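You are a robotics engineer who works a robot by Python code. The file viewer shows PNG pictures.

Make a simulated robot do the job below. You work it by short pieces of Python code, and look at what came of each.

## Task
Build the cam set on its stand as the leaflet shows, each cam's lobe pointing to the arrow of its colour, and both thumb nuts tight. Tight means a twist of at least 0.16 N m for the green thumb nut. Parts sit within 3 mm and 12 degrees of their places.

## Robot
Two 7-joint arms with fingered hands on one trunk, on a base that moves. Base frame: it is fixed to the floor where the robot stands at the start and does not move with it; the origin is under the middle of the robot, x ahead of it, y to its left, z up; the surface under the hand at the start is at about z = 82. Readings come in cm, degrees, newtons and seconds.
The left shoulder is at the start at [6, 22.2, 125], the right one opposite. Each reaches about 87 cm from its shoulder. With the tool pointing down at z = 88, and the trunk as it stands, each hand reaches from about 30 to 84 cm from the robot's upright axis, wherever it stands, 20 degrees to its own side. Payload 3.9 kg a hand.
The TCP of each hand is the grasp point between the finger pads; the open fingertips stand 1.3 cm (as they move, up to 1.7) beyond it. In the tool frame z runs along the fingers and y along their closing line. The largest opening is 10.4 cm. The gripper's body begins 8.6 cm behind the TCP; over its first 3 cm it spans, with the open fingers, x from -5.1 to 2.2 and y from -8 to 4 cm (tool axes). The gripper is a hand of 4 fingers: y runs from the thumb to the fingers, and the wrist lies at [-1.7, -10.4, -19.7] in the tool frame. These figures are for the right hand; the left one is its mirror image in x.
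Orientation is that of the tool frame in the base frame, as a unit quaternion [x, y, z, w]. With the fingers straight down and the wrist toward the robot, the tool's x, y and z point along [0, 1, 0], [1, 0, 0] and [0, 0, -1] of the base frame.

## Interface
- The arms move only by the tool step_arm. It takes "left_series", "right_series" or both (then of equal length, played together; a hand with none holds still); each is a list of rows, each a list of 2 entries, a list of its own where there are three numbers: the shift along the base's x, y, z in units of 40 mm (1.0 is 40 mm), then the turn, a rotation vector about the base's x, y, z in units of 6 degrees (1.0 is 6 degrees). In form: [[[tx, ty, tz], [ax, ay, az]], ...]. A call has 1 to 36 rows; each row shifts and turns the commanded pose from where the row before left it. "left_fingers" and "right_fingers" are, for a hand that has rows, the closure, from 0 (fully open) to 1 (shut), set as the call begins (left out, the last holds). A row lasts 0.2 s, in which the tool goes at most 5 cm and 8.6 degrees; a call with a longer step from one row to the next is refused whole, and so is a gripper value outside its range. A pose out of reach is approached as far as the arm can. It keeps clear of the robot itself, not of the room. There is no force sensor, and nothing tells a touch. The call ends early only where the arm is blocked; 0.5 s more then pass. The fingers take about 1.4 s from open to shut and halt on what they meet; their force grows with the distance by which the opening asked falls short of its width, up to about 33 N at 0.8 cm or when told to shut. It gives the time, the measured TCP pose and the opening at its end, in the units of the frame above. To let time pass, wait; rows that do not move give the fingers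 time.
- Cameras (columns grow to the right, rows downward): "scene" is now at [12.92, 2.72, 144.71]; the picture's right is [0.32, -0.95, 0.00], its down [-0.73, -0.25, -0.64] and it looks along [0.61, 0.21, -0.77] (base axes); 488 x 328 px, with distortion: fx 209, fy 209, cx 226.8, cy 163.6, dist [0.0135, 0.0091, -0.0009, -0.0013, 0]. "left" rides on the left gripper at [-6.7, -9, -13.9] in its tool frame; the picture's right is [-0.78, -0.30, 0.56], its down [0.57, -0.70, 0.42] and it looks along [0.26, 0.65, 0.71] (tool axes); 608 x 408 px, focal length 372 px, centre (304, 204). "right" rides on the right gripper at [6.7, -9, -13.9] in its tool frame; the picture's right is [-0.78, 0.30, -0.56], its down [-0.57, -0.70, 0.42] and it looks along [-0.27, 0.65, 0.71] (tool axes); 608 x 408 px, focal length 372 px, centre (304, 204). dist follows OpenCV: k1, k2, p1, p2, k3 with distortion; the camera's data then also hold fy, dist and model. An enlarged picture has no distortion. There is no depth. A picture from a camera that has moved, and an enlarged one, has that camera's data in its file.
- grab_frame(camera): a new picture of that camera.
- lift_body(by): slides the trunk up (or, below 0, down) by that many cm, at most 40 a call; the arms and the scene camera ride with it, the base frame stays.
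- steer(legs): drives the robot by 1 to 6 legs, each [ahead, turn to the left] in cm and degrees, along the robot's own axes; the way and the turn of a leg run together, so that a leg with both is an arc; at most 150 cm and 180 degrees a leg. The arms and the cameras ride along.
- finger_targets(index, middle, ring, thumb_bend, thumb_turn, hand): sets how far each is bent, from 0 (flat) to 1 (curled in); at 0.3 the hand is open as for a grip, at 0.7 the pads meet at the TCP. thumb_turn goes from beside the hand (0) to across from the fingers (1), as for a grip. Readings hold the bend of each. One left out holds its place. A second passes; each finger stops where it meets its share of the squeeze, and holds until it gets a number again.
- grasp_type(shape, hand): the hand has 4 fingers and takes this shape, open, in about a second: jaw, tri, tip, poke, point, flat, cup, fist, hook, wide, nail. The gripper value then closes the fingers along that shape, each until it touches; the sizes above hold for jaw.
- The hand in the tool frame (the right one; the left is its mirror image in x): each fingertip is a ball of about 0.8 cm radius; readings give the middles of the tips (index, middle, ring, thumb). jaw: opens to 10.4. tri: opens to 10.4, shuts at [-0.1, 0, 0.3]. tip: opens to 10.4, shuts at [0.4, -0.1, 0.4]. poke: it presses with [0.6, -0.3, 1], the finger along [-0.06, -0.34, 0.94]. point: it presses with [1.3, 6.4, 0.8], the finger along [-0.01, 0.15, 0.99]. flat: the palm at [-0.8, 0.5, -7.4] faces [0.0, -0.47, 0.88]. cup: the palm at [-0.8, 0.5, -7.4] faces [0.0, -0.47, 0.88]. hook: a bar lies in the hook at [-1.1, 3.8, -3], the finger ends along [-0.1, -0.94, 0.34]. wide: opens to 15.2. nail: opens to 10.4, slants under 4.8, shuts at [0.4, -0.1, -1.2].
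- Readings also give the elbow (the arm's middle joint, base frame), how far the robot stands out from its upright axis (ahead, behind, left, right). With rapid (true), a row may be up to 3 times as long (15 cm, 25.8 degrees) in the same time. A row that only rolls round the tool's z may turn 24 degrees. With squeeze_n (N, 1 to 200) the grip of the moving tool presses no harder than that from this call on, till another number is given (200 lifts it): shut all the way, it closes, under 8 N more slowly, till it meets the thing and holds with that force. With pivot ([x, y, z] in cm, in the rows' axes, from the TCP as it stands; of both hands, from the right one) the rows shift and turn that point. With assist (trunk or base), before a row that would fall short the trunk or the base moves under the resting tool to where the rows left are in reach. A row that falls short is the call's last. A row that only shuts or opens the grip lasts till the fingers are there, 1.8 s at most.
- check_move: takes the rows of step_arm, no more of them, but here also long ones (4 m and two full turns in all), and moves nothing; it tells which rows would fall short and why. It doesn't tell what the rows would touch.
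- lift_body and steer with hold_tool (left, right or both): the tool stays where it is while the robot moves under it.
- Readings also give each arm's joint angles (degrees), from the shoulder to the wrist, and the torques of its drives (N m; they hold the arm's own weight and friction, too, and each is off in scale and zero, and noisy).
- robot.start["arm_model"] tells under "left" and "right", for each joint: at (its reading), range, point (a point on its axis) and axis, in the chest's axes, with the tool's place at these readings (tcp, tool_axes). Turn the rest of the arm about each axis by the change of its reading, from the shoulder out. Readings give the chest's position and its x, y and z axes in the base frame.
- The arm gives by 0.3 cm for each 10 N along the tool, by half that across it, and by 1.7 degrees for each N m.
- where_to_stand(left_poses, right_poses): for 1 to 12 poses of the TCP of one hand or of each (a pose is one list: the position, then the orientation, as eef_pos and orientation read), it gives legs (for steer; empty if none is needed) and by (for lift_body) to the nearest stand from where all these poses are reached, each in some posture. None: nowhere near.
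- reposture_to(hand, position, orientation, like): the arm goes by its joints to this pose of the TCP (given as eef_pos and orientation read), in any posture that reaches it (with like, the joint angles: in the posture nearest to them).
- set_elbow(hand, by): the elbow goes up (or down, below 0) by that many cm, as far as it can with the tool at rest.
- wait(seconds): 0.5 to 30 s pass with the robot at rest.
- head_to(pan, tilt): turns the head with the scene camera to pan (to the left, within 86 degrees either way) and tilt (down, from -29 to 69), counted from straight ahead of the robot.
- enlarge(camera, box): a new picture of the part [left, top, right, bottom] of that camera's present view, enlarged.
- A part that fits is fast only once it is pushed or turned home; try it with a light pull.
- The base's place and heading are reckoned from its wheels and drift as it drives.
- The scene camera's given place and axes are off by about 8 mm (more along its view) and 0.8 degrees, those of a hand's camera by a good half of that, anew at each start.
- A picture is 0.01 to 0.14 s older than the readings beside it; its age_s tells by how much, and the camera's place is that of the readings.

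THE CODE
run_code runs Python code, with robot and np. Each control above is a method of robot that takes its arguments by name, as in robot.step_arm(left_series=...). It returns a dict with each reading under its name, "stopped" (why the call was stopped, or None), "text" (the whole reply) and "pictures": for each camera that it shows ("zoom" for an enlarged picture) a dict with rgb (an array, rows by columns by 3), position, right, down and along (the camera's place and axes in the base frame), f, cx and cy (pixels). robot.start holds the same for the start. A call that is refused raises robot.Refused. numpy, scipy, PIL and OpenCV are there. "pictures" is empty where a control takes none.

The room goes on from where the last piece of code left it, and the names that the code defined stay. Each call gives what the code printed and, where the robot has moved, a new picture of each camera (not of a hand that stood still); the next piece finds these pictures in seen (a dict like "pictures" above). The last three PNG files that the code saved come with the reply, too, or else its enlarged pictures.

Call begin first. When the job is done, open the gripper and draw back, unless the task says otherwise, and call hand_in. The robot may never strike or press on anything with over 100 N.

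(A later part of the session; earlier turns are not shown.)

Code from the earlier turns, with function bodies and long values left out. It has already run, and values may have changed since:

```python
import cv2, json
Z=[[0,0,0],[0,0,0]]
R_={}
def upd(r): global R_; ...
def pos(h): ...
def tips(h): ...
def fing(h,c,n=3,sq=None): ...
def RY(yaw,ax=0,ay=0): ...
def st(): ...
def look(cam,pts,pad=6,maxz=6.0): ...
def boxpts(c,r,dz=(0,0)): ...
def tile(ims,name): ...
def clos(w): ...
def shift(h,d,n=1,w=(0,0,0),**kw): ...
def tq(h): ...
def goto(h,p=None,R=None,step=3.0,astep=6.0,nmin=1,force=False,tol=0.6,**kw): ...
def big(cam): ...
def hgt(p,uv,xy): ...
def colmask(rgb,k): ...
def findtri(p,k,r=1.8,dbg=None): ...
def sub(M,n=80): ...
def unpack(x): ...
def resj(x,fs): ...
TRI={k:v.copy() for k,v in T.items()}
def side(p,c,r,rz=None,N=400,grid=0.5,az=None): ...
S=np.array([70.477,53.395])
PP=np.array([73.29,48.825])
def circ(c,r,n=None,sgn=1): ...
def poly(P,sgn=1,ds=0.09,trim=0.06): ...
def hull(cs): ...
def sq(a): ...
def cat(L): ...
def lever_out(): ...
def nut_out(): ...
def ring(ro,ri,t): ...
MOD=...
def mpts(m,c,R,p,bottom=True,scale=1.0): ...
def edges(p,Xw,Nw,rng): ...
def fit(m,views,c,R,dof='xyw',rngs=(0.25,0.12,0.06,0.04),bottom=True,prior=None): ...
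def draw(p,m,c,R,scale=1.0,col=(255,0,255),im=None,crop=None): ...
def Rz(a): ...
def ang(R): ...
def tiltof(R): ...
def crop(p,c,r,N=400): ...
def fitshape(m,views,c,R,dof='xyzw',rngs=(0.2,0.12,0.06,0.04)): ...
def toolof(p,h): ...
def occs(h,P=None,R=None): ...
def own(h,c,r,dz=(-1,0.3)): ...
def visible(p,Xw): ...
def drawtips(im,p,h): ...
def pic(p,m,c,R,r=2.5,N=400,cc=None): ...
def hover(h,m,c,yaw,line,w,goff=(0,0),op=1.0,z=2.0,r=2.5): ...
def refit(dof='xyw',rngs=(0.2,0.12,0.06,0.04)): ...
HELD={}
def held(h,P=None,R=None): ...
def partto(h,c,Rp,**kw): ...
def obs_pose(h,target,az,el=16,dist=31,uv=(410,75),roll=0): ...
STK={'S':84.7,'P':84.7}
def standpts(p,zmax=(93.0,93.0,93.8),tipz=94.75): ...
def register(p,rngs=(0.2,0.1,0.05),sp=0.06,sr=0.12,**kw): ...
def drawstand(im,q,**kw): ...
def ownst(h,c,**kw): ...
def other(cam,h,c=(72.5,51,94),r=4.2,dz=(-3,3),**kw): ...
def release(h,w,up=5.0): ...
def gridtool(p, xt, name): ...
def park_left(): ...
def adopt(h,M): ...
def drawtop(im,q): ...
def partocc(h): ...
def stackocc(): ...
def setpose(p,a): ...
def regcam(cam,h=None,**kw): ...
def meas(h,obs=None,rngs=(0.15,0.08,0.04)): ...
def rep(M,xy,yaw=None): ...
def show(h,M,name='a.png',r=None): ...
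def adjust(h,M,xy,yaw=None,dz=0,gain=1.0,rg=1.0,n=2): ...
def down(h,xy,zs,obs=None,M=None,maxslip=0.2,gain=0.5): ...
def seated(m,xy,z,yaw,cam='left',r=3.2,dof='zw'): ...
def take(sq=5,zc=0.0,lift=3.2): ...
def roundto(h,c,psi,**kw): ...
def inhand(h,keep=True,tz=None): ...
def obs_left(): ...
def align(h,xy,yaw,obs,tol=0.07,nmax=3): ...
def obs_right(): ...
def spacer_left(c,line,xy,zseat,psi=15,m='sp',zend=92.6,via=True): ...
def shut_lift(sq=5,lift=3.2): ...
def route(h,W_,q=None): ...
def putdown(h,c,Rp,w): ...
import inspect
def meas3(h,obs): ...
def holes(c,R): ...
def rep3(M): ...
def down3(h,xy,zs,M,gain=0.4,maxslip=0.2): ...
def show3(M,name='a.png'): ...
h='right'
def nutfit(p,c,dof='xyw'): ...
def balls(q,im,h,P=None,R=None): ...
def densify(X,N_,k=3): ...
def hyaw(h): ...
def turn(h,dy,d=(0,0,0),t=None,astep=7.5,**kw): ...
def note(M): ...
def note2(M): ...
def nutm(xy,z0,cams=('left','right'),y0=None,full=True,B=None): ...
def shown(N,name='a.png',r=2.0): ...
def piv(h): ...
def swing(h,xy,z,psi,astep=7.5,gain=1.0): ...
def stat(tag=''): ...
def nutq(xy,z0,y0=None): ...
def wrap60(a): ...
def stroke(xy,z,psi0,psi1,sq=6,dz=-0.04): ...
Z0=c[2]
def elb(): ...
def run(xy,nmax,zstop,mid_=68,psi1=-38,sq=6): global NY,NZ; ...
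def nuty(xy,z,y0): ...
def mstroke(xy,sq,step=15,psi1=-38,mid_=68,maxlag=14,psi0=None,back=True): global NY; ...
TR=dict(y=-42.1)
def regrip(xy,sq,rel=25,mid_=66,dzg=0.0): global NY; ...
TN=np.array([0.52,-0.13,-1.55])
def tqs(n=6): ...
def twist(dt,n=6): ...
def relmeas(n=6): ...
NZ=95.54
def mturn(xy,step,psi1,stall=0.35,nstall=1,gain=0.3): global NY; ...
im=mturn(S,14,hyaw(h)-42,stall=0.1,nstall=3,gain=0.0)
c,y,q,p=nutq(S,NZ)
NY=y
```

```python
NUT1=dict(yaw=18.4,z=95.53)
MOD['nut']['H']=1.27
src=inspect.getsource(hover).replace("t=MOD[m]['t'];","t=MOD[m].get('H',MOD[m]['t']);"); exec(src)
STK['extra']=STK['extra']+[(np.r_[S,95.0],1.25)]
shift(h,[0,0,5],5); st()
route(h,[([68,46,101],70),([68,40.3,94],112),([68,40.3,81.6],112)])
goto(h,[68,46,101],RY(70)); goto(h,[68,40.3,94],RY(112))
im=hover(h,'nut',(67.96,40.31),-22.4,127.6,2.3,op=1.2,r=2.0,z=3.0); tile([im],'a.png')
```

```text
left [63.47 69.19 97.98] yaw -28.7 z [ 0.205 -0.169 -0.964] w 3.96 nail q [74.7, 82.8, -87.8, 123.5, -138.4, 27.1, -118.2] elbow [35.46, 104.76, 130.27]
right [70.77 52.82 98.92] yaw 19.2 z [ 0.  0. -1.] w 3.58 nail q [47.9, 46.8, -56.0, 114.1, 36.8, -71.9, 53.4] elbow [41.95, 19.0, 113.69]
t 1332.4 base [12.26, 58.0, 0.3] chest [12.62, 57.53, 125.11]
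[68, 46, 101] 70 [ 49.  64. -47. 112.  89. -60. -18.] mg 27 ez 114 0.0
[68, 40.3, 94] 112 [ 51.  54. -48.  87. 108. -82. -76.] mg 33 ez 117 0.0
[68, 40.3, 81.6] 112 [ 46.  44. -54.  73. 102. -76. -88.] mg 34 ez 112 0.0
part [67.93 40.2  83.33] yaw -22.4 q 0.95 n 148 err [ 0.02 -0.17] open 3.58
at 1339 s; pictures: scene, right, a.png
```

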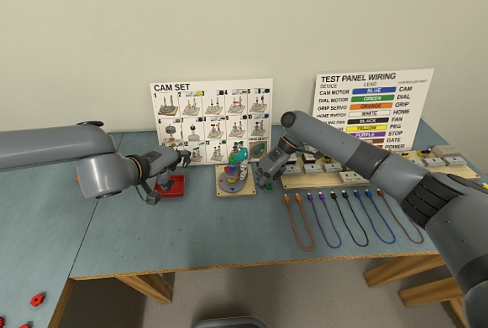

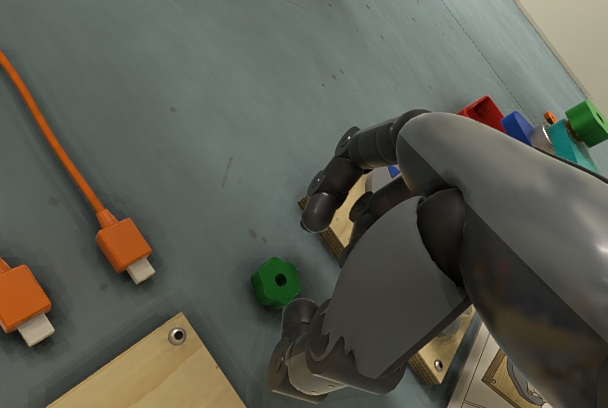

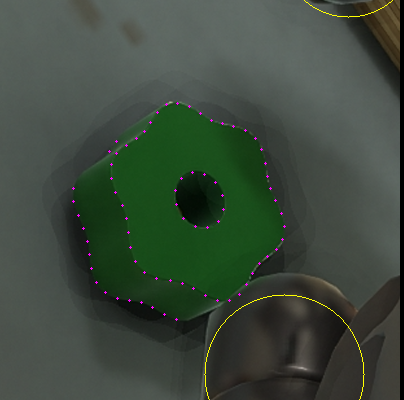

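```python
tile(take(sq=5,zc=0.13),'b.png'); print(R_['right_grip_width'],HELD[h]['t'])
```

```text
err [-0.03  0.05] z 82.41 82.4
err [-0.01 -0.14] z 81.74 81.6 w 3.58
shut: w 1.85 part [68.03 40.08 83.33] yaw -20.1 q 0.84 err [ 0.06 -0.18]
in hand: w 1.82 t [ 0.48 -0.25 -1.73] moved [-0.    0.09 -0.12] depth 0.22 turned [-1.2 -0.3 -0.1] q 0.98
1.82 [ 0.44325302 -0.16423545 -1.61518552]
at 1345 s; pictures: scene, right, b.png
```

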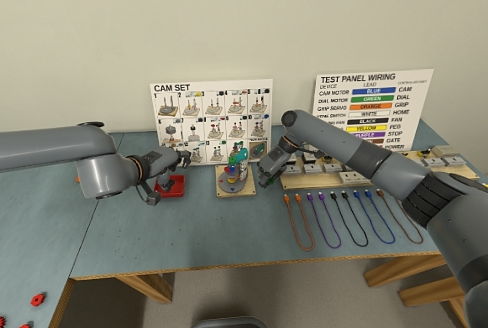

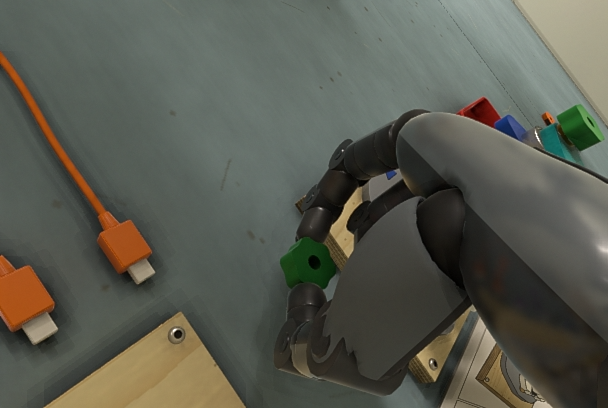

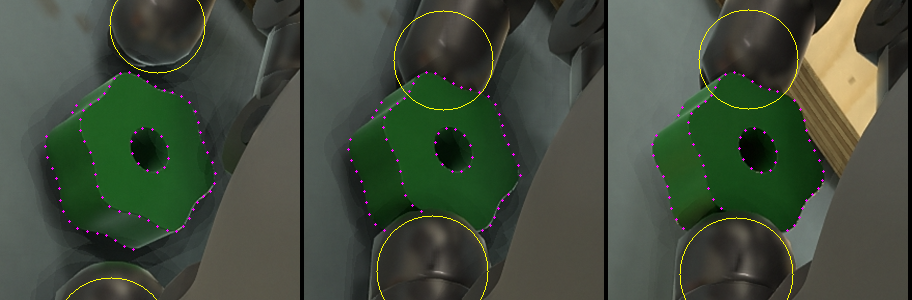

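```python
XY=PP
goto(h,pos(h)+[0,-0.5,14.5],step=2.5)
roundto(h,[*PP,94.95+1.27+2.5],80,step=2); roundto(h,[*PP,94.95+1.27+0.5],80,step=.5)
M,ok=align(h,PP,None,'left',tol=0.06); show(h,M); print(ok,R_['right_grip_width'],M['a']['reg'],M['b']['reg'],HELD[h]['t']); st()
```

```text
top 96.66 off [0.06 0.05] yaw -55.7 tilt [ 0.6 -1.2] obs [-1.  -1.4] q 0.80 gap 0.02 | slip [ 0.05  0.01 -0.01] [1.1 0.7 0.2] q 0.98
top 96.60 off [-0.01  0.05] yaw -55.6 tilt [ 0.7 -0.2] obs [-0.9 -0.5] q 0.79 gap 0.02 | slip [ 0.    0.01 -0.04] [-0.1 -0.   0.1] q 0.98
True 1.91 shift [0.02 0.07] n 43 q 1.00 shift [0.   0.03] n 93 q 0.52 [ 0.39297704 -0.13491112 -1.55908493]
left [63.46 69.11 98.02] yaw -28.6 z [ 0.208 -0.17  -0.963] w 3.96 nail q [74.4, 82.6, -87.7, 123.5, -138.9, 27.1, -117.9] elbow [35.47, 104.75, 130.22]
right [73.74 48.88 95.03] yaw 80.0 z [ 0.007  0.005 -1.   ] w 1.91 nail q [53.8, 47.5, -52.0, 89.0, 92.5, -61.8, -39.3] elbow [43.5, 19.5, 116.47]
t 1350.8 base [12.26, 58.0, 0.3] chest [12.6, 57.61, 125.31]
at 1351 s; pictures: scene, right, a.png
```

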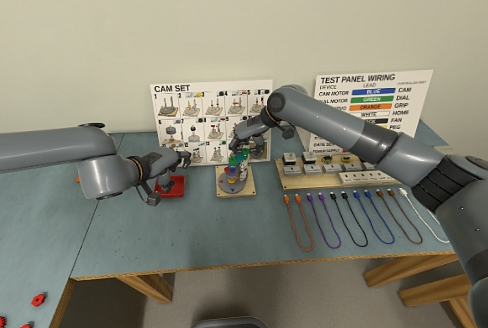

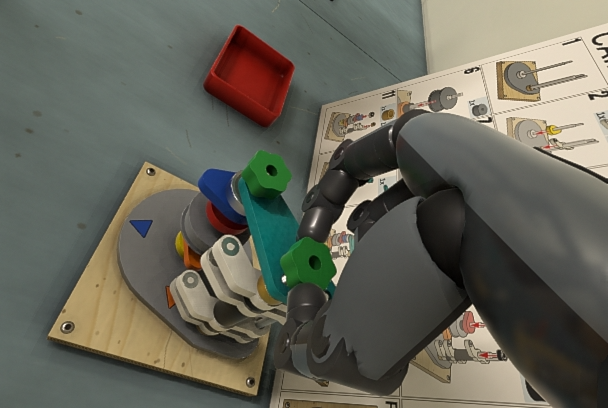

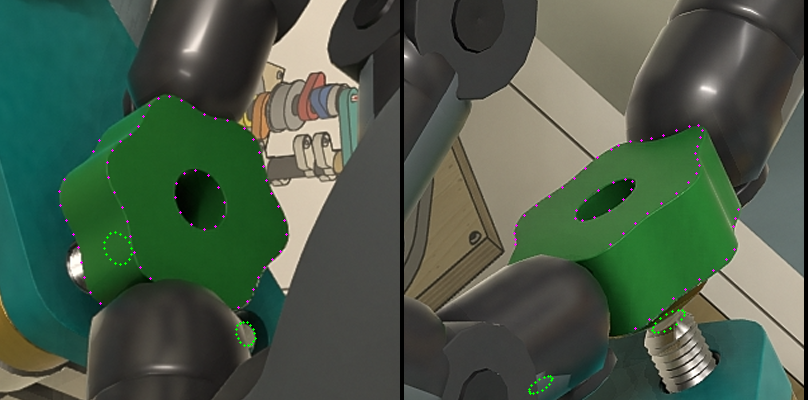

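```python
def note(M):
    print('hy %.1f'%hyaw(h),'kin',(held(h)[0]-np.r_[XY,0]).round(2),'cam',(M['c']-np.r_[XY,0]).round(2),'qo %.2f gap %.2f'%(M['qo'],M['gap']),'tilt',tiltof(M['R']).round(1),'tq',tq(h)[3:])
M=down(h,PP,[96.38,96.15],obs='left',M=M,gain=0.5,maxslip=0.15); note(M)
for k in range(3):
    if M['slip'][2]>0.12: break
    shift(h,[*((PP-M['c'][:2])*0.3),-0.12],1); M=meas(h,'left'); note2(M)
show(h,M)
```

```text
top 96.39 off [ 0.02 -0.07] yaw -55.8 tilt [ 0.7 -0.1] obs [-1.  -0.7] q 0.79 gap 0.00 | slip [-0.02 -0.03  0.06] [-0.1  0.1 -0.2] q 0.94
top 96.18 off [0.05 0.01] yaw -56.0 tilt [0.7 0. ] obs [-1.1 -0.6] q 0.75 gap 0.00 | slip [ 0.02  0.01 -0.  ] [-0.1  0.1 -0.3] q 0.93
hy 80.0 kin [ 0.06 -0.   96.21] cam [ 0.05  0.01 96.18] qo 0.75 gap 0.00 tilt [0.7 0. ] tq [ 3.49 -0.35  0.64  0.02]
hy 80.0 kin [ 0.08 -0.07 96.05] cam [ 0.02  0.   96.04] qo 0.83 gap 0.01 tilt [ 0.3 -0.1] tq [ 3.1  -0.32  0.53  0.04]
   nut yaw -55.8 slip [ 0.01  0.01 -0.  ] [-0.1 -0.3 -0.1] w 1.91 [[0.9, 1.47, -1.19], [-0.01, -1.9, -1.33]]
hy 80.0 kin [-0.02  0.11 95.86] cam [ 0.03  0.05 95.93] qo 0.81 gap 0.01 tilt [1.2 0.5] tq [ 3.54 -0.34  0.56  0.04]
   nut yaw -55.9 slip [-0.   -0.01  0.06] [-0.6  0.6 -0.2] w 1.93 [[0.9, 1.47, -1.19], [-0.01, -1.9, -1.33]]
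hy 80.0 kin [-0.06  0.11 95.82] cam [ 0.04  0.04 95.93] qo 0.78 gap 0.01 tilt [1.2 0.6] tq [ 3.59 -0.08  0.27  0.09]
   nut yaw -55.9 slip [ 0.04 -0.01  0.11] [-0.7  0.7 -0.3] w 1.95 [[0.9, 1.47, -1.19], [-0.01, -1.9, -1.33]]
at 1354 s; pictures: scene, right, a.png
```

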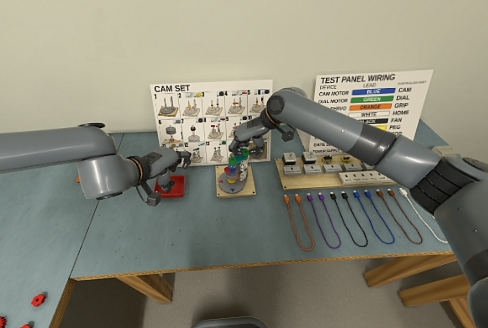

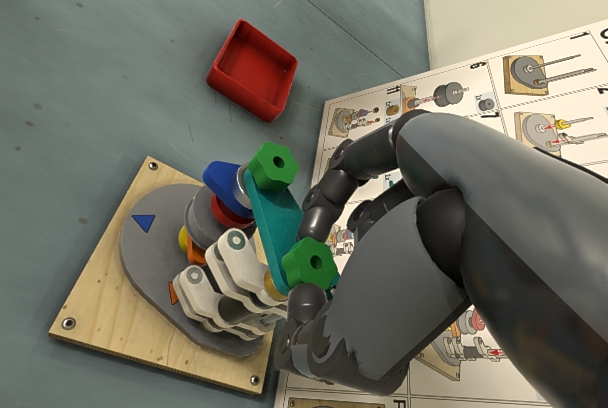

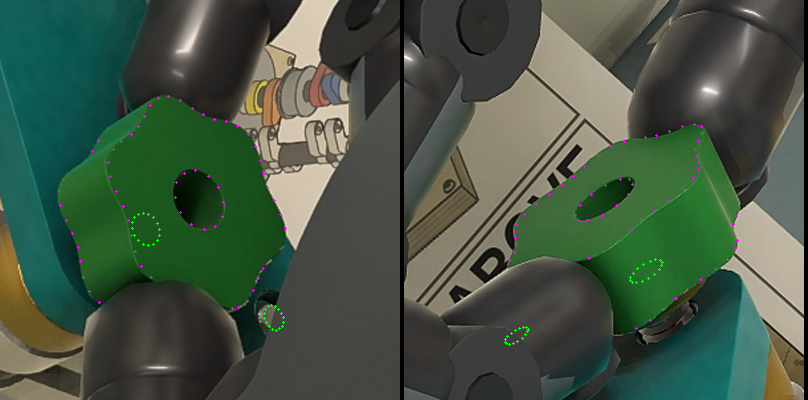

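```python
adopt(h,M)
for dy in (-35,-35,-30):
    turn(h,dy,(*((PP-held(h)[0][:2])*0.3),-0.035)); N=nutm(PP,95.9); stat()
shown(N); tile([look('left',boxpts([72,51,95],4.5,(-1.5,1.5))),look('scene',boxpts([72,51,95],4.5,(-1.5,1.5)))],'b.png')
```

```text
nut: z 95.89 yaw 32.7 q 0.74 | joint [ 0.05  0.01 95.88] yaw 32.4 tilt [-0.9  0.1] q 0.95
 hy 45.2 piv [-0.08  0.11 95.86] tilt [-0.4 -0.1] w 1.95 tips [[0.9, 1.47, -1.19], [-0.01, -1.9, -1.33]] tq [ 3.27 -0.9   0.78  0.05]
nut: z 95.90 yaw 56.5 q 0.62 | joint [-0.02  0.06 95.93] yaw 57.9 tilt [-0.7  0.1] q 0.84
 hy 10.0 piv [ 0.04  0.19 95.67] tilt [-0.4  0.5] w 1.94 tips [[0.91, 1.57, -1.28], [-0.01, -1.9, -1.33]] tq [ 3.97 -1.06  0.43  0.1 ]
nut: z 95.89 yaw 26.2 q 0.82 | joint [ 0.03  0.03 95.88] yaw 24.5 tilt [-0.1 -0.3] q 0.91
 hy -20.1 piv [ 0.04  0.04 95.65] tilt [-0.6  0.3] w 1.93 tips [[0.88, 1.52, -1.23], [0.09, -1.88, -1.28]] tq [ 4.06 -1.21  0.39  0.11]
at 1358 s; pictures: scene, right, a.png, b.png
```

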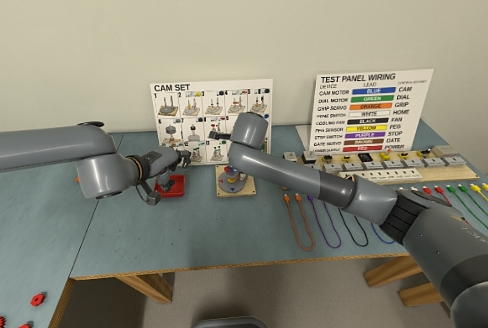

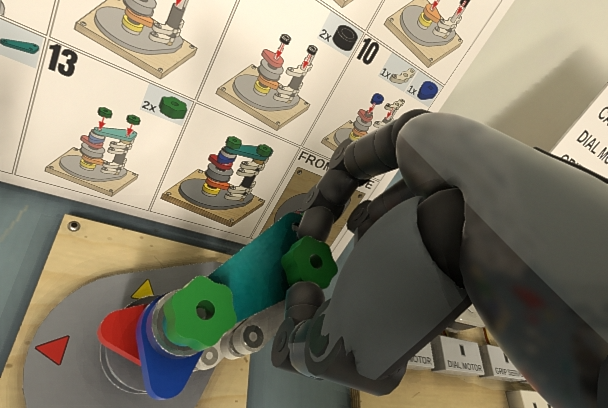

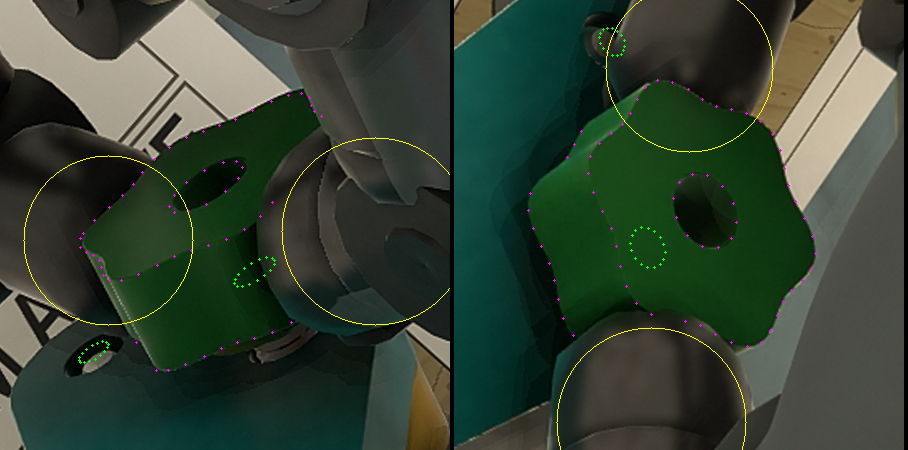

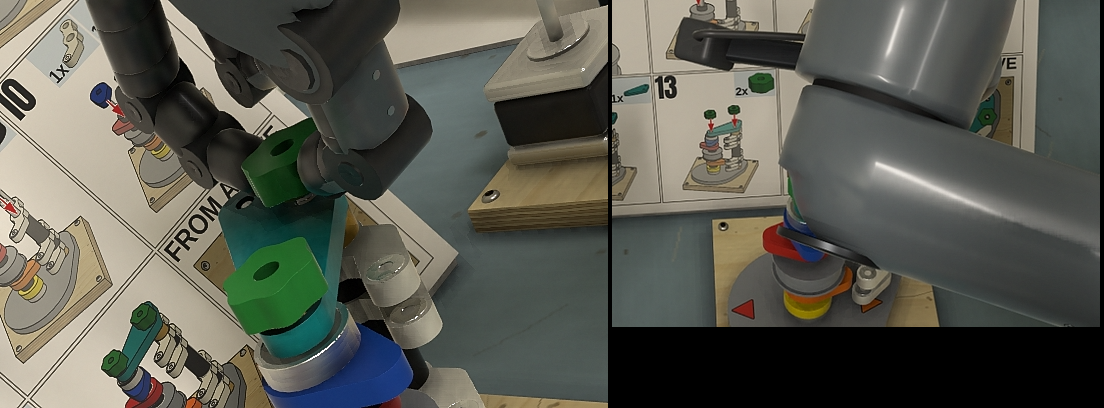

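```python
shift(h,[0,0,0.25],2); stat(); N=nutm(PP,95.9)
shift(h,[0,0,0.25],2); stat(); N=nutm(PP,95.95); shown(N)
```

```text
hy -20.0 piv [-0.18  0.08 95.86] tilt [-0.4  0.4] w 1.9 tips [[0.88, 1.52, -1.23], [0.09, -1.88, -1.28]] tq [ 5.3  -1.35  0.41 -0.01]
nut: z 95.90 yaw 23.5 q 0.59 | joint [-0.01  0.   95.9 ] yaw 25.0 tilt [-0.8 -0.1] q 0.83
 hy -20.0 piv [ 0.05  0.11 95.98] tilt [-0.3  0.5] w 1.82 tips [[0.88, 1.52, -1.23], [0.07, -2.05, -1.21]] tq [ 5.5  -1.93  0.26  0.07]
nut: z 95.92 yaw 23.4 q 0.64 | joint [ 0.    0.06 95.94] yaw 25.0 tilt [-0.2 -0.2] q 0.95
at 1359 s; pictures: scene, a.png
```

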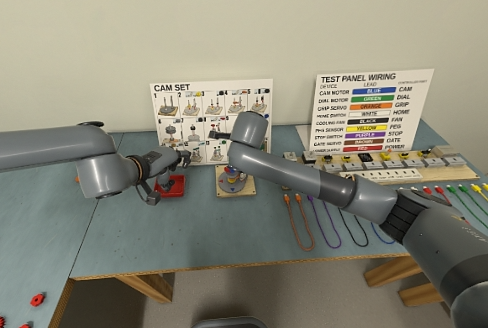

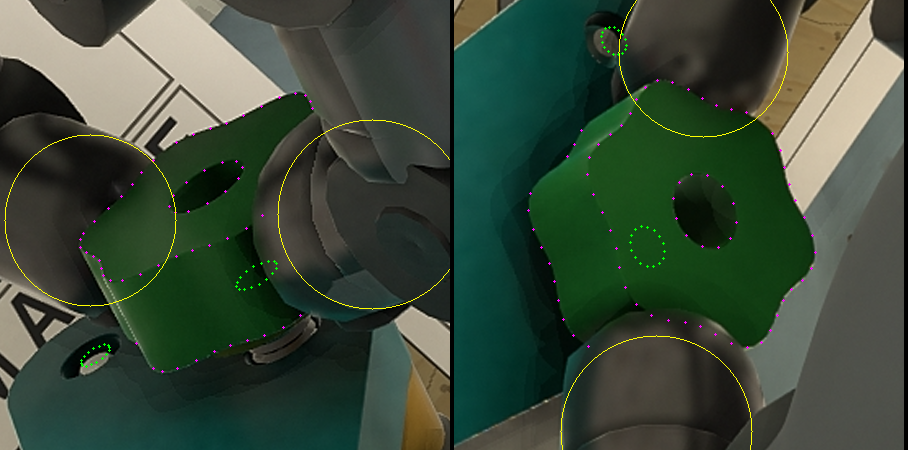

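```python
TN=np.array([0.52,-0.13,-1.58])
def run2(xy,nmax,zstop,psi0=81,psi1=-24,sq=8):
    global NZ,NY
    for k in range(nmax):
        elb()
        swing(h,xy,NZ,psi0,gain=0.7)
        if abs(piv(h)[2]-NZ)>0.12 or np.linalg.norm(piv(h)[:2]-xy)>0.15: swing(h,xy,NZ,psi0,gain=0.6)
        fing(h,1.0,1,sq=sq); fing(h,1.0,3); w0=R_[h+'_grip_width']
        swing(h,xy,NZ-0.015,(psi0+psi1)/2,gain=0.7); swing(h,xy,NZ-0.03,psi1,gain=0.7); w1=R_[h+'_grip_width']; t1=tq(h)[3:]
        fing(h,clos(3.4),4); swing(h,xy,NZ,psi0)
        c,y,q,p=nutq(xy,NZ); z=c[2]-Z0+96.05
        lag=wrap60(y-(NY+psi1-psi0)-10)+10
        print('w %.2f %.2f tq %s | z %.3f (%.3f) yaw %.1f lag %.0f q %.2f'%(w0,w1,t1,z,z-NZ,y,lag,q))
        NZ=z; NY=y
        if q<0.7 or z<zstop or abs(lag)>25: break
fing(h,clos(3.4),4); swing(h,PP,95.92,81)
c,y,q,p=nutq(PP,95.9); NZ=c[2]-Z0+96.05; NY=y; print(NZ,NY,q,c)
run2(PP,4,95.62)
N=nutm(PP,NZ); shown(N)
```

```text
95.89933709805796 25.07304420001708 0.9333333333333333 [73.29       48.88018063 95.92259039]
w 1.97 2.00 tq [ 4.37 -1.49  0.28  0.  ] | z 95.875 (-0.024) yaw 39.8 lag -0 q 0.99
w 2.00 2.00 tq [ 4.95 -1.01 -0.07  0.  ] | z 95.843 (-0.032) yaw 59.3 lag 4 q 0.93
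w 1.86 1.79 tq [ 4.33 -1.66  0.11 -0.02] | z 95.815 (-0.028) yaw 25.7 lag 11 q 0.92
w 1.81 1.77 tq [ 2.34 -1.07 -0.57  0.  ] | z 95.798 (-0.017) yaw 44.4 lag 4 q 0.98
nut: z 95.77 yaw 43.5 q 0.65 | joint [ 0.03  0.03 95.77] yaw 44.4 tilt [-0.7  0.3] q 0.92
at 1410 s; pictures: scene, right, a.png
```

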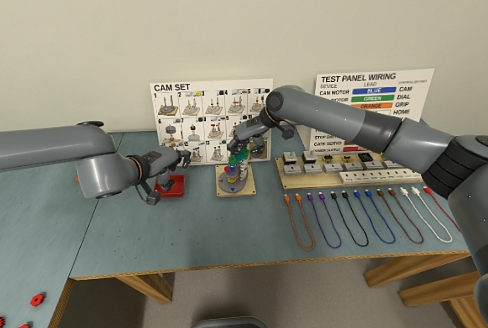

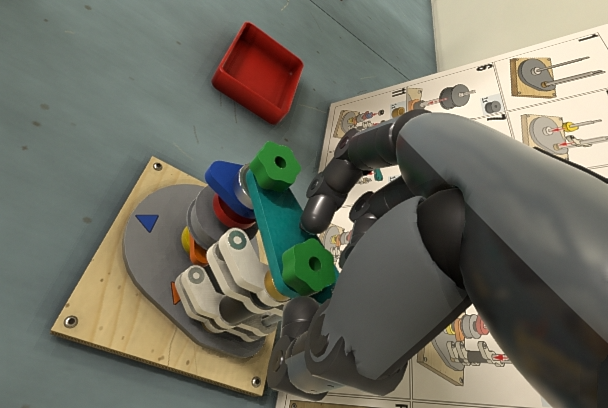

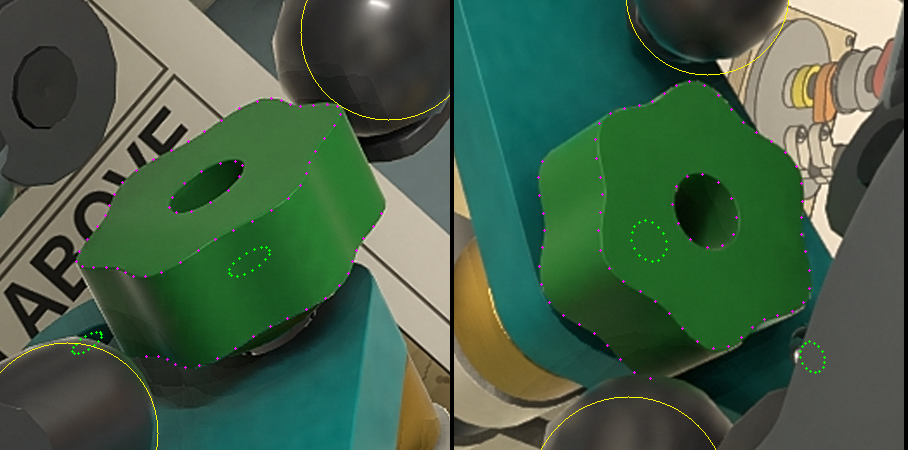

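```python
run2(PP,7,95.61)
N=nutm(PP,NZ); shown(N); print(nutq(S,95.53)[:3])
```

```text
w 1.80 1.79 tq [ 3.26 -1.04 -0.31 -0.03] | z 95.752 (-0.046) yaw 0.0 lag 1 q 0.95
elbow 120.65 -> [43.5, 20.18, 114.91] [ 52.  45. -46.  89.  90. -68. -39.]
w 1.86 1.84 tq [ 5.55 -0.63  0.38  0.08] | z 95.736 (-0.016) yaw 17.1 lag 2 q 0.96
w 1.97 1.97 tq [ 4.04 -1.36 -0.37 -0.14] | z 95.702 (-0.034) yaw 31.2 lag -1 q 0.99
w 1.93 1.80 tq [ 6.25 -0.96  0.31 -0.03] | z 95.682 (-0.020) yaw 1.3 lag 15 q 0.96
w 1.93 1.90 tq [ 3.76 -1.59 -0.28  0.03] | z 95.649 (-0.033) yaw 21.4 lag 5 q 0.99
w 1.81 1.89 tq [ 4.77 -0.9  -0.29 -0.02] | z 95.611 (-0.037) yaw 38.8 lag 2 q 0.97
w 2.00 1.91 tq [ 3.85 -1.16 -0.49 -0.02] | z 95.602 (-0.009) yaw 52.1 lag -2 q 0.97
nut: z 95.58 yaw 52.1 q 0.82 | joint [ 0.03  0.04 95.6 ] yaw 51.8 tilt [-1.5  0.3] q 0.77
(array([70.477     , 53.48154488, 95.55753294]), np.float64(18.33185754417829), 0.9666666666666667)
at 1496 s; pictures: scene, a.png
```

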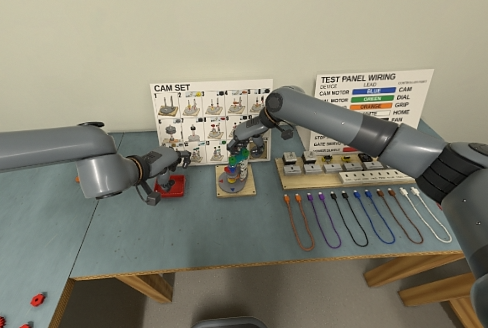

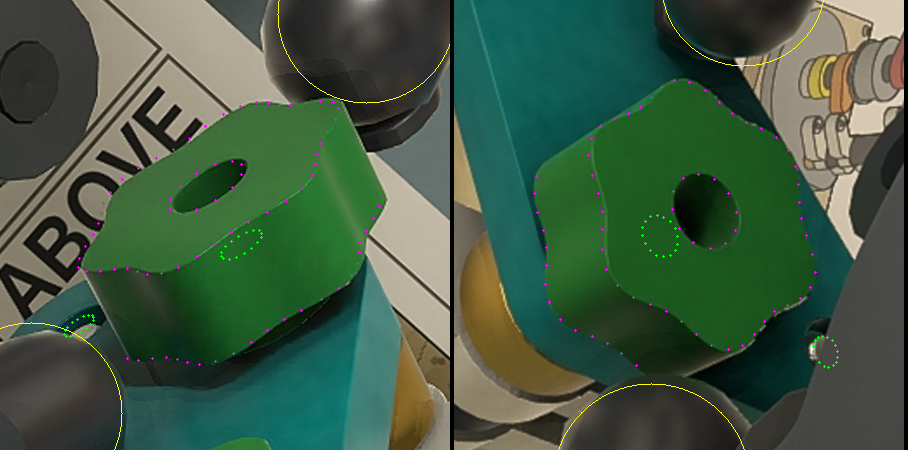

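```python
TN=np.array([0.52,-0.13,-1.54]); NZ=95.58
regrip(PP,14,rel=20,mid_=53); im=mturn(PP,18,-24,stall=0.4); tile([im],'a.png'); relmeas(4); c,y,q,p=nutq(PP,NZ); print(c[2]-Z0+96.05,y,q); NY=y
```

```text
open  hy 62.2 nut 51.4 q 0.75 tq [ 1.96 -0.54  0.61 -0.01] piv [-0.1  -0.13 95.46]
shut  hy 62.2 nut 54.8 q 0.90 w 1.78 tq [ 1.29 -0.94  0.38 -0.07] [[0.87, 1.5, -1.25], [-0.1, -1.81, -1.42]]
hy 43.9 nut 40.2 d -14.6 rel 26.3 q 0.90 w 1.75 tq [ 1.93 -1.13  0.31  0.  ] tips [ 0.87 -0.13] off [-0.15  0.09] z 95.63
hy 26.0 nut 19.4 d -20.8 rel 23.5 q 0.93 w 1.74 tq [ 2.63 -1.04 -0.06 -0.06] tips [0.87 0.14] off [-0.07  0.05] z 95.48
hy 8.2 nut 2.0 d -17.5 rel 23.8 q 0.95 w 1.74 tq [ 3.53 -0.99 -0.19 -0.03] tips [0.87 0.14] off [-0.05  0.06] z 95.53
hy -10.0 nut -16.1 d -18.1 rel 23.9 q 0.96 w 1.75 tq [ 3.61 -0.85 -0.43 -0.1 ] tips [0.87 0.14] off [ 0.01 -0.  ] z 95.58
hy -24.2 nut -30.1 d -14.0 rel 24.1 q 0.97 w 1.75 tq [ 4.12 -0.85 -0.48 -0.14] tips [0.87 0.12] off [-0.    0.03] z 95.48
TWIST 0.018 +- 0.024 F [-2.9 -1.1 -0.7] M [-0.008 -0.06  -0.018] dt [-1.21  0.43 -0.9   0.17  0.39 -0.42 -0.08]
95.5759612678495 30.074156395340925 0.9857142857142858
at 1513 s; pictures: scene, right, a.png
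```

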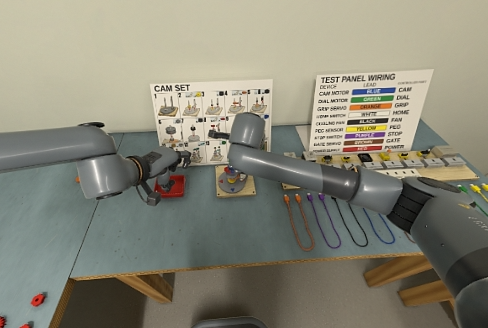

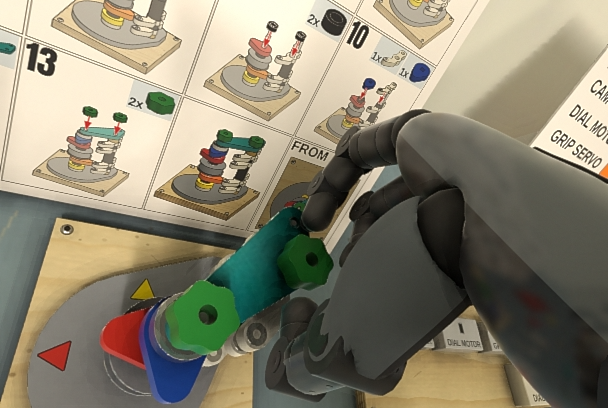

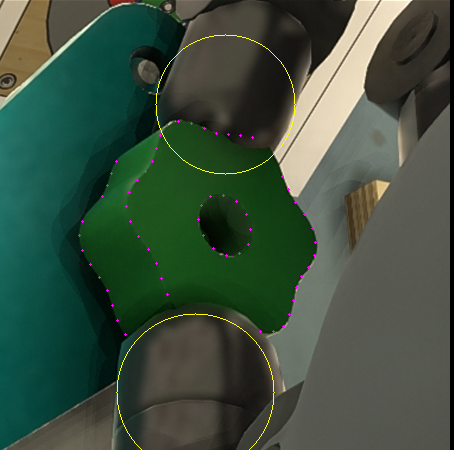

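```python
NZ=95.57
regrip(PP,14,rel=20,mid_=53); im=mturn(PP,18,-24,stall=0.4); tile([im],'a.png'); t=relmeas(4); c,y,q,p=nutq(PP,NZ); print(c[2]-Z0+96.05,y,q); NY=y
if t<0.09:
    NZ=95.55
    regrip(PP,18,rel=20,mid_=53); im=mturn(PP,15,-24,stall=0.4); tile([im],'a.png'); t=relmeas(4); c,y,q,p=nutq(PP,NZ); print(c[2]-Z0+96.05,y,q); NY=y
```

```text
open  hy 39.9 nut 29.8 q 0.85 tq [ 2.88 -1.03  0.68  0.08] piv [-0.08 -0.03 95.6 ]
shut  hy 39.9 nut 29.8 q 0.94 w 1.85 tq [ 2.59 -0.89  0.43  0.02] [[0.88, 1.52, -1.23], [0.09, -1.89, -1.35]]
hy 21.9 nut 14.7 d -15.1 rel 22.8 q 0.90 w 1.89 tq [ 2.42 -1.15  0.11 -0.01] tips [0.92 0.  ] off [ 0.   -0.02] z 95.63
hy 3.8 nut -2.2 d -16.9 rel 24.0 q 0.98 w 1.87 tq [ 3.21 -0.87 -0.15 -0.02] tips [0.88 0.  ] off [-0.02 -0.01] z 95.50
hy -14.1 nut -18.1 d -16.0 rel 25.9 q 0.79 w 1.81 tq [ 3.34 -1.04 -0.55 -0.01] tips [ 0.88 -0.1 ] off [-0.1   0.09] z 95.63
hy -24.0 nut -19.9 d -1.7 rel 34.1 q 0.97 w 1.84 tq [ 4.75 -0.93  0.13  0.04] tips [ 0.88 -0.06] off [ 0.2  -0.09] z 95.46
TWIST 0.060 +- 0.023 F [-1.6  2.3 -0.8] M [ 0.015  0.066 -0.06 ] dt [-0.7  -1.12 -0.69  1.09  0.53  0.3   0.03]
95.5618057490485 40.787558858339295 0.9859154929577465
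open  hy 50.8 nut 41.2 q 0.93 tq [ 2.84 -0.82  0.72  0.06] piv [-0.02  0.06 95.53]
shut  hy 50.8 nut 40.5 q 0.94 w 1.77 tq [ 1.36 -1.27  0.69 -0.02] [[0.94, 1.42, -1.15], [-0.04, -1.82, -1.27]]
hy 35.5 nut 40.0 d -0.5 rel 34.5 q 0.83 w 1.67 tq [ 2.03 -1.47  0.39  0.07] tips [ 0.82 -0.19] off [-0.24  0.04] z 95.61
hy 20.7 nut 29.6 d -10.4 rel 38.9 q 0.96 w 1.67 tq [ 2.01 -1.4  -0.1   0.04] tips [ 0.82 -0.31] off [-0.16  0.04] z 95.47
hy 5.7 nut 17.2 d -12.4 rel 41.5 q 0.97 w 1.59 tq [ 3.13 -1.22 -0.37  0.02] tips [ 0.82 -0.05] off [-0.02 -0.07] z 95.58
hy -9.2 nut 4.2 d -13.0 rel 43.5 q 0.96 w 1.59 tq [ 2.76 -1.31 -0.7   0.1 ] tips [ 0.82 -0.05] off [-0.06 -0.  ] z 95.54
hy -23.9 nut -7.8 d -12.0 rel 46.1 q 0.97 w 1.60 tq [ 3.77 -1.08 -0.86  0.06] tips [ 0.82 -0.05] off [-0.04 -0.03] z 95.48
TWIST 0.187 +- 0.024 F [-3.1 -2.5  0.3] M [ 0.006  0.037 -0.187] dt [-1.17  1.07 -0.44 -0.34  0.28 -0.82  0.02]
95.54967955345593 51.70305256073898 0.9788732394366197
at 1546 s; pictures: scene, a.png
```

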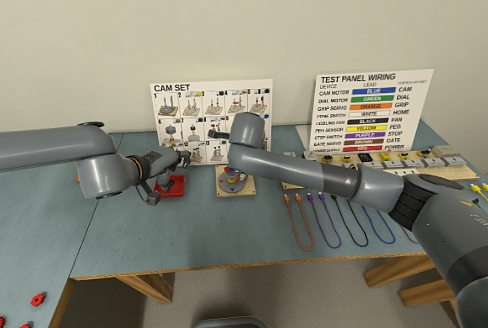

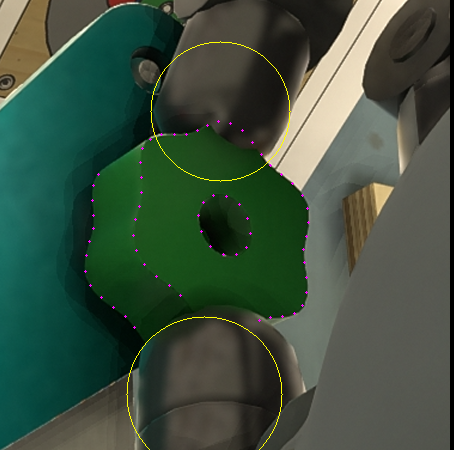

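```python
NZ=95.55
regrip(PP,35,rel=15,mid_=53); im=mturn(PP,14,hyaw(h)-56,stall=0.1,nstall=3,gain=0.1); tile([im],'a.png'); t=relmeas(); c,y,q,p=nutq(PP,NZ); print(c[2]-Z0+96.05,y,q); NY=y
```

```text
open  hy 66.6 nut 52.3 q 0.92 tq [ 2.08 -0.61  0.56  0.07] piv [ 0.08 -0.07 95.45]
shut  hy 66.2 nut 55.1 q 0.95 w 1.62 tq [ 1.76 -0.96  1.01 -0.13] [[0.84, 1.38, -1.18], [-0.08, -1.81, -1.28]]
hy 52.8 nut 53.8 d -1.3 rel 31.0 q 0.99 w 1.48 tq [ 0.74 -1.46  1.14 -0.03] tips [ 0.8  -0.43] off [-0.21  0.02] z 95.55
hy 39.1 nut 45.7 d -8.1 rel 36.6 q 0.96 w 1.41 tq [ 0.75 -1.94  0.78  0.12] tips [ 0.8  -0.43] off [-0.24  0.03] z 95.55
hy 25.0 nut 30.5 d -15.1 rel 35.5 q 0.91 w 1.37 tq [ 1.78 -1.57  0.11  0.17] tips [ 0.81 -0.33] off [-0.14 -0.04] z 95.39
hy 10.9 nut 17.4 d -13.1 rel 36.5 q 0.88 w 1.34 tq [ 2.19 -2.01 -0.13  0.2 ] tips [ 0.81 -0.26] off [-0.13 -0.07] z 95.62
TWIST 0.331 +- 0.025 F [ 1.5 -2.7  4.4] M [-0.047  0.097 -0.331] dt [ 2.15  2.39  2.22 -1.09 -0.74 -0.45  0.24]
95.53503787767657 12.846699753555734 0.9731543624161074
at 1566 s; pictures: scene, right, a.png
```

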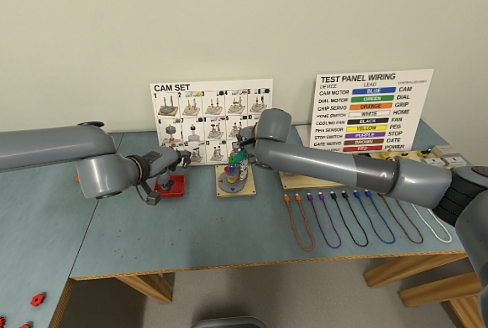

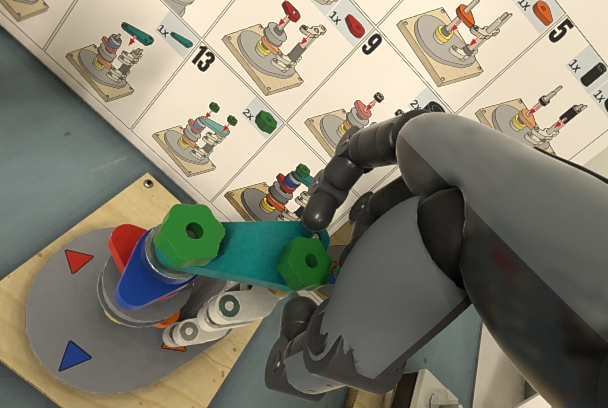

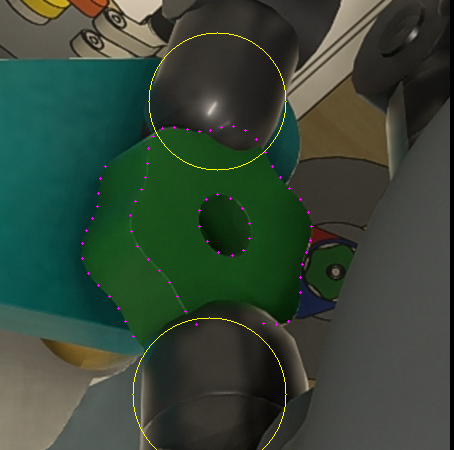

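```python
NUT2=dict(yaw=NY,z=95.535)
shift(h,[0,0,3.5],4)
XY=S; NZ=95.53; c,y,q,p=nutq(S,NZ); print(c[2]-Z0+96.05,y,q); NY=y
swing(h,S,NZ+3.5,30); swing(h,S,NZ+1.5,30)
regrip(S,22,rel=18,mid_=45,dzg=0.03); im=mturn(S,13,hyaw(h)-26,stall=0.1,nstall=3,gain=0.1); tile([im],'a.png'); t=relmeas(); c,y,q,p=nutq(S,NZ); print(c[2]-Z0+96.05,y,q); NY=y
```

```text
95.52707145172667 18.1810223601524 0.9865771812080537
open  hy 30.5 nut 18.6 q 0.92 tq [ 3.66 -1.19  0.44  0.06] piv [ 0.08  0.05 95.55]
shut  hy 30.5 nut 18.5 q 0.91 w 1.86 tq [ 2.96 -0.88  0.27 -0.03] [[0.92, 1.5, -1.2], [0.04, -1.84, -1.25]]
hy 17.7 nut 18.5 d 0.0 rel 30.8 q 0.96 w 1.78 tq [ 2.53 -1.24 -0.28  0.07] tips [ 0.92 -0.24] off [-0.09 -0.04] z 95.71
hy 4.6 nut 18.0 d -0.5 rel 43.4 q 0.98 w 1.67 tq [ 3.07 -0.99 -0.11  0.07] tips [ 0.84 -0.28] off [ 0.01 -0.06] z 95.56
TWIST 0.220 +- 0.022 F [-3.  -0.2 -0.9] M [ 0.035 -0.085 -0.22 ] dt [-1.41 -0.   -0.87  0.49  0.48 -0.22  0.13]
95.52797631926607 18.397885630811984 0.9932432432432432
at 1583 s; pictures: scene, right, a.png
```

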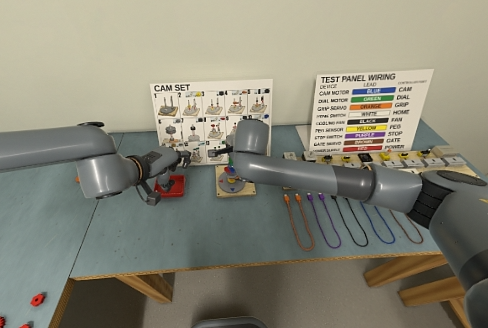

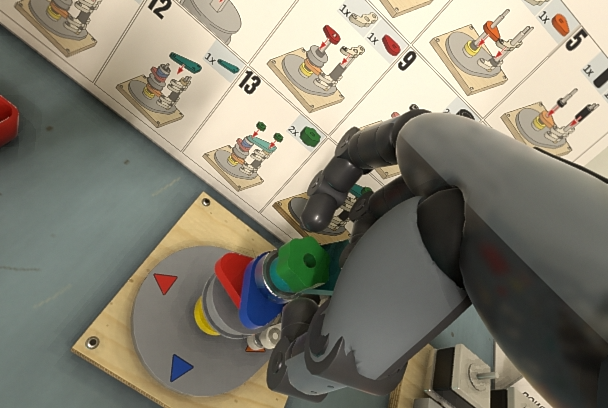

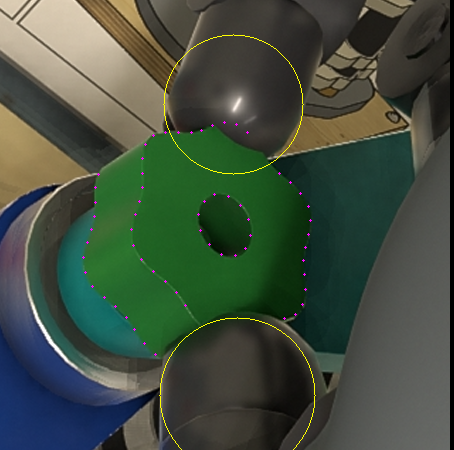

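```python
shift(h,[0,0,6],6); goto('right',[70,44,103],RY(70)); obs_right()
box=boxpts([72,51.5,90],4.5,(-6,6.5))
pl=look('left',box); pr=look('right',box); ps=look('scene',boxpts([72,51.5,89],6,(-6,7)))
def up(p,k): return cv2.resize(np.asarray(p['rgb']),None,fx=k,fy=k,interpolation=cv2.INTER_CUBIC)
tile([up(pl,1.3),up(pr,1.3)],'a.png'); tile([up(ps,2)],'b.png')
print(list(MOD.keys()), TRI)
```

```text
['cam', 'lever', 'sp', 'long', 'bush', 'bear', 'pulley', 'nut', 'plate', 'plc'] {'y': array([74.21384737, 53.41637702, 84.0700888 ]), 'o': array([70.4876414 , 49.65353283, 84.06073778]), 'r': array([70.46454917, 57.13308928, 84.05087767]), 'b': array([66.74224303, 53.37754261, 84.05121318])}
at 1591 s; pictures: scene, right, a.png, b.png
```

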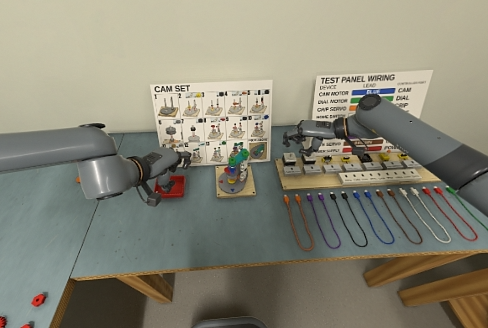

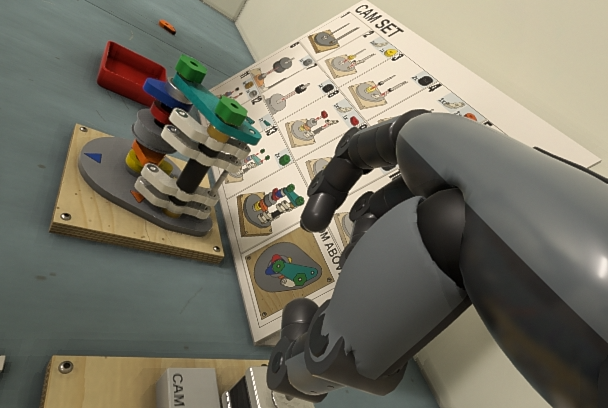

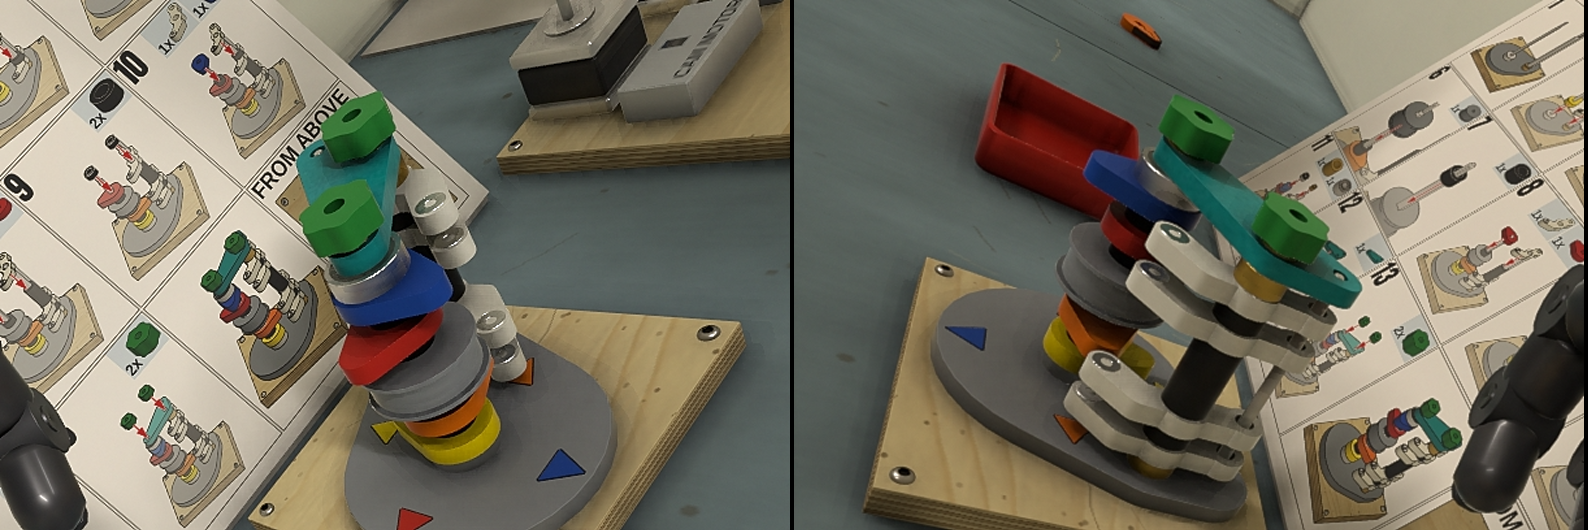

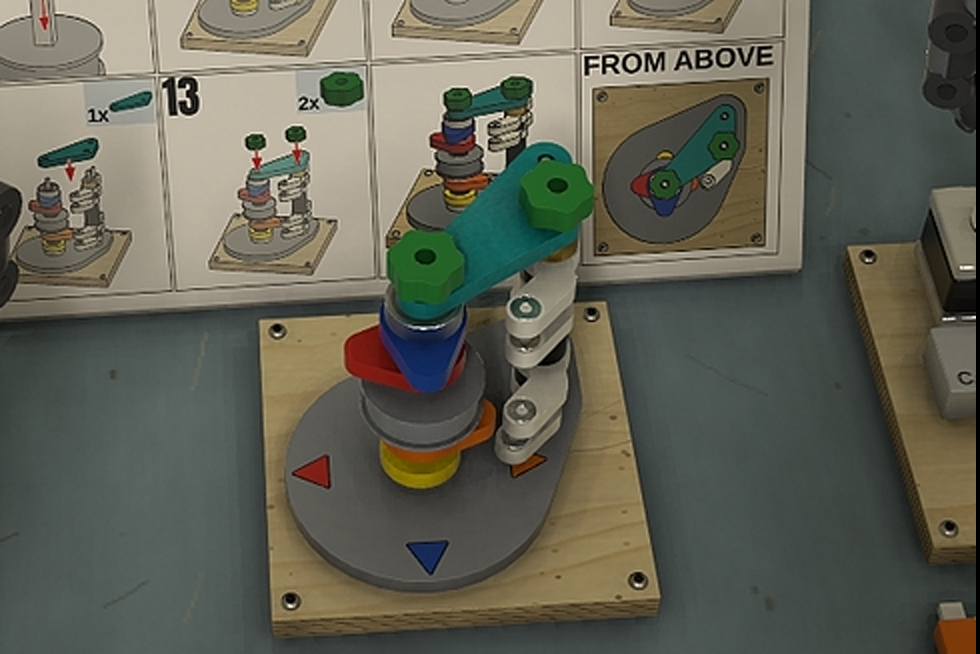

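```python
B={k:regcam(k) for k in ('left','right','scene')}
ims=[]
for nm,z,y,cam in (('yellow',85.5,0,'right'),('orange',87.1,-90,'scene'),('red',91.1,90,'left'),('blue',92.7,180,'left')):
    p=setpose(look(cam,boxpts([*S,z],3.2,(-1.5,1.5))),B[cam]); p['occ']=[(np.r_[S,z+k],1.3) for k in (1.2,2.2,3.2)]
    c2,R2,q,n=max((fit('cam',[p],[*S,z+s_],Rz(y),'zw',rngs=(0.15,0.08,0.05)) for s_ in (-0.15,0,0.15)),key=lambda r:r[2]*r[3])
    print(nm,'top %.2f yaw %.1f q %.2f n %d'%(c2[2],ang(R2),q,n)); ims.append(draw(crop(p,c2,3.2,350),'cam',c2,R2))
tile(ims,'a.png')
goto('right',[68,32,104],RY(65,0,-5)); route('right',[([58,26,106],75)]); goto('right',[58,26,106],RY(75))
goto('left',[63,72,104],RY(-5)); route('left',[([58,82,106],15)]); goto('left',[58,82,106],RY(15))
upd(robot.step_arm(left_series=[Z]*6,right_series=[Z]*6,left_fingers=0.0,right_fingers=0.0)); st()
upd(robot.wait(seconds=3))
tile([big('scene')],'b.png'); print(nutq(S,95.53)[:3] if False else '')
tile([up(look('scene',boxpts([72,51.5,89],6,(-6,7))),1.6)],'c.png')
```

```text
yellow top 85.56 yaw -2.3 q 0.64 n 107
orange top 87.10 yaw -89.7 q 0.43 n 126
red top 91.03 yaw 93.8 q 0.67 n 81
blue top 92.49 yaw 179.7 q 0.70 n 128
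[58, 26, 106] 75 [ 31. 107. -33. 118. 136. -58. -60.] mg 26 ez 128 0.0
[58, 82, 106] 15 [  86.  102.  -84.  134. -114.   65. -105.] mg 10 ez 134 0.0
left [ 57.75  82.19 106.22] yaw 15.0 z [-0.004  0.001 -1.   ] w 10.17 nail q [84.4, 102.6, -82.6, 134.2, -113.7, 64.9, -105.6] elbow [26.82, 106.81, 135.45]
right [ 58.06  25.87 105.82] yaw 75.4 z [ 0.001  0.004 -1.   ] w 10.18 nail q [30.1, 106.6, -32.3, 117.8, 136.0, -58.3, -60.3] elbow [23.94, 7.43, 133.57]
t 1599.5 base [12.26, 58.0, 0.3] chest [12.56, 57.55, 125.34]
Traceback (most recent call last):
  File "code200", line 12, in <module>
    tile([big('scene')],'b.png'); print(nutq(S,95.53)[:3] if False else '')
          ~~~^^^^^^^^^
  File "code45", line 10, in big
    out[j*H:(j+1)*H,i*W:(i+1)*W]=p['rgb']
    ~~~^^^^^^^^^^^^^^^^^^^^^^^^^
ValueError: could not broadcast input array from shape (327,488,3) into shape (328,488,3)
at 1603 s; pictures: scene, right, left, a.png
```

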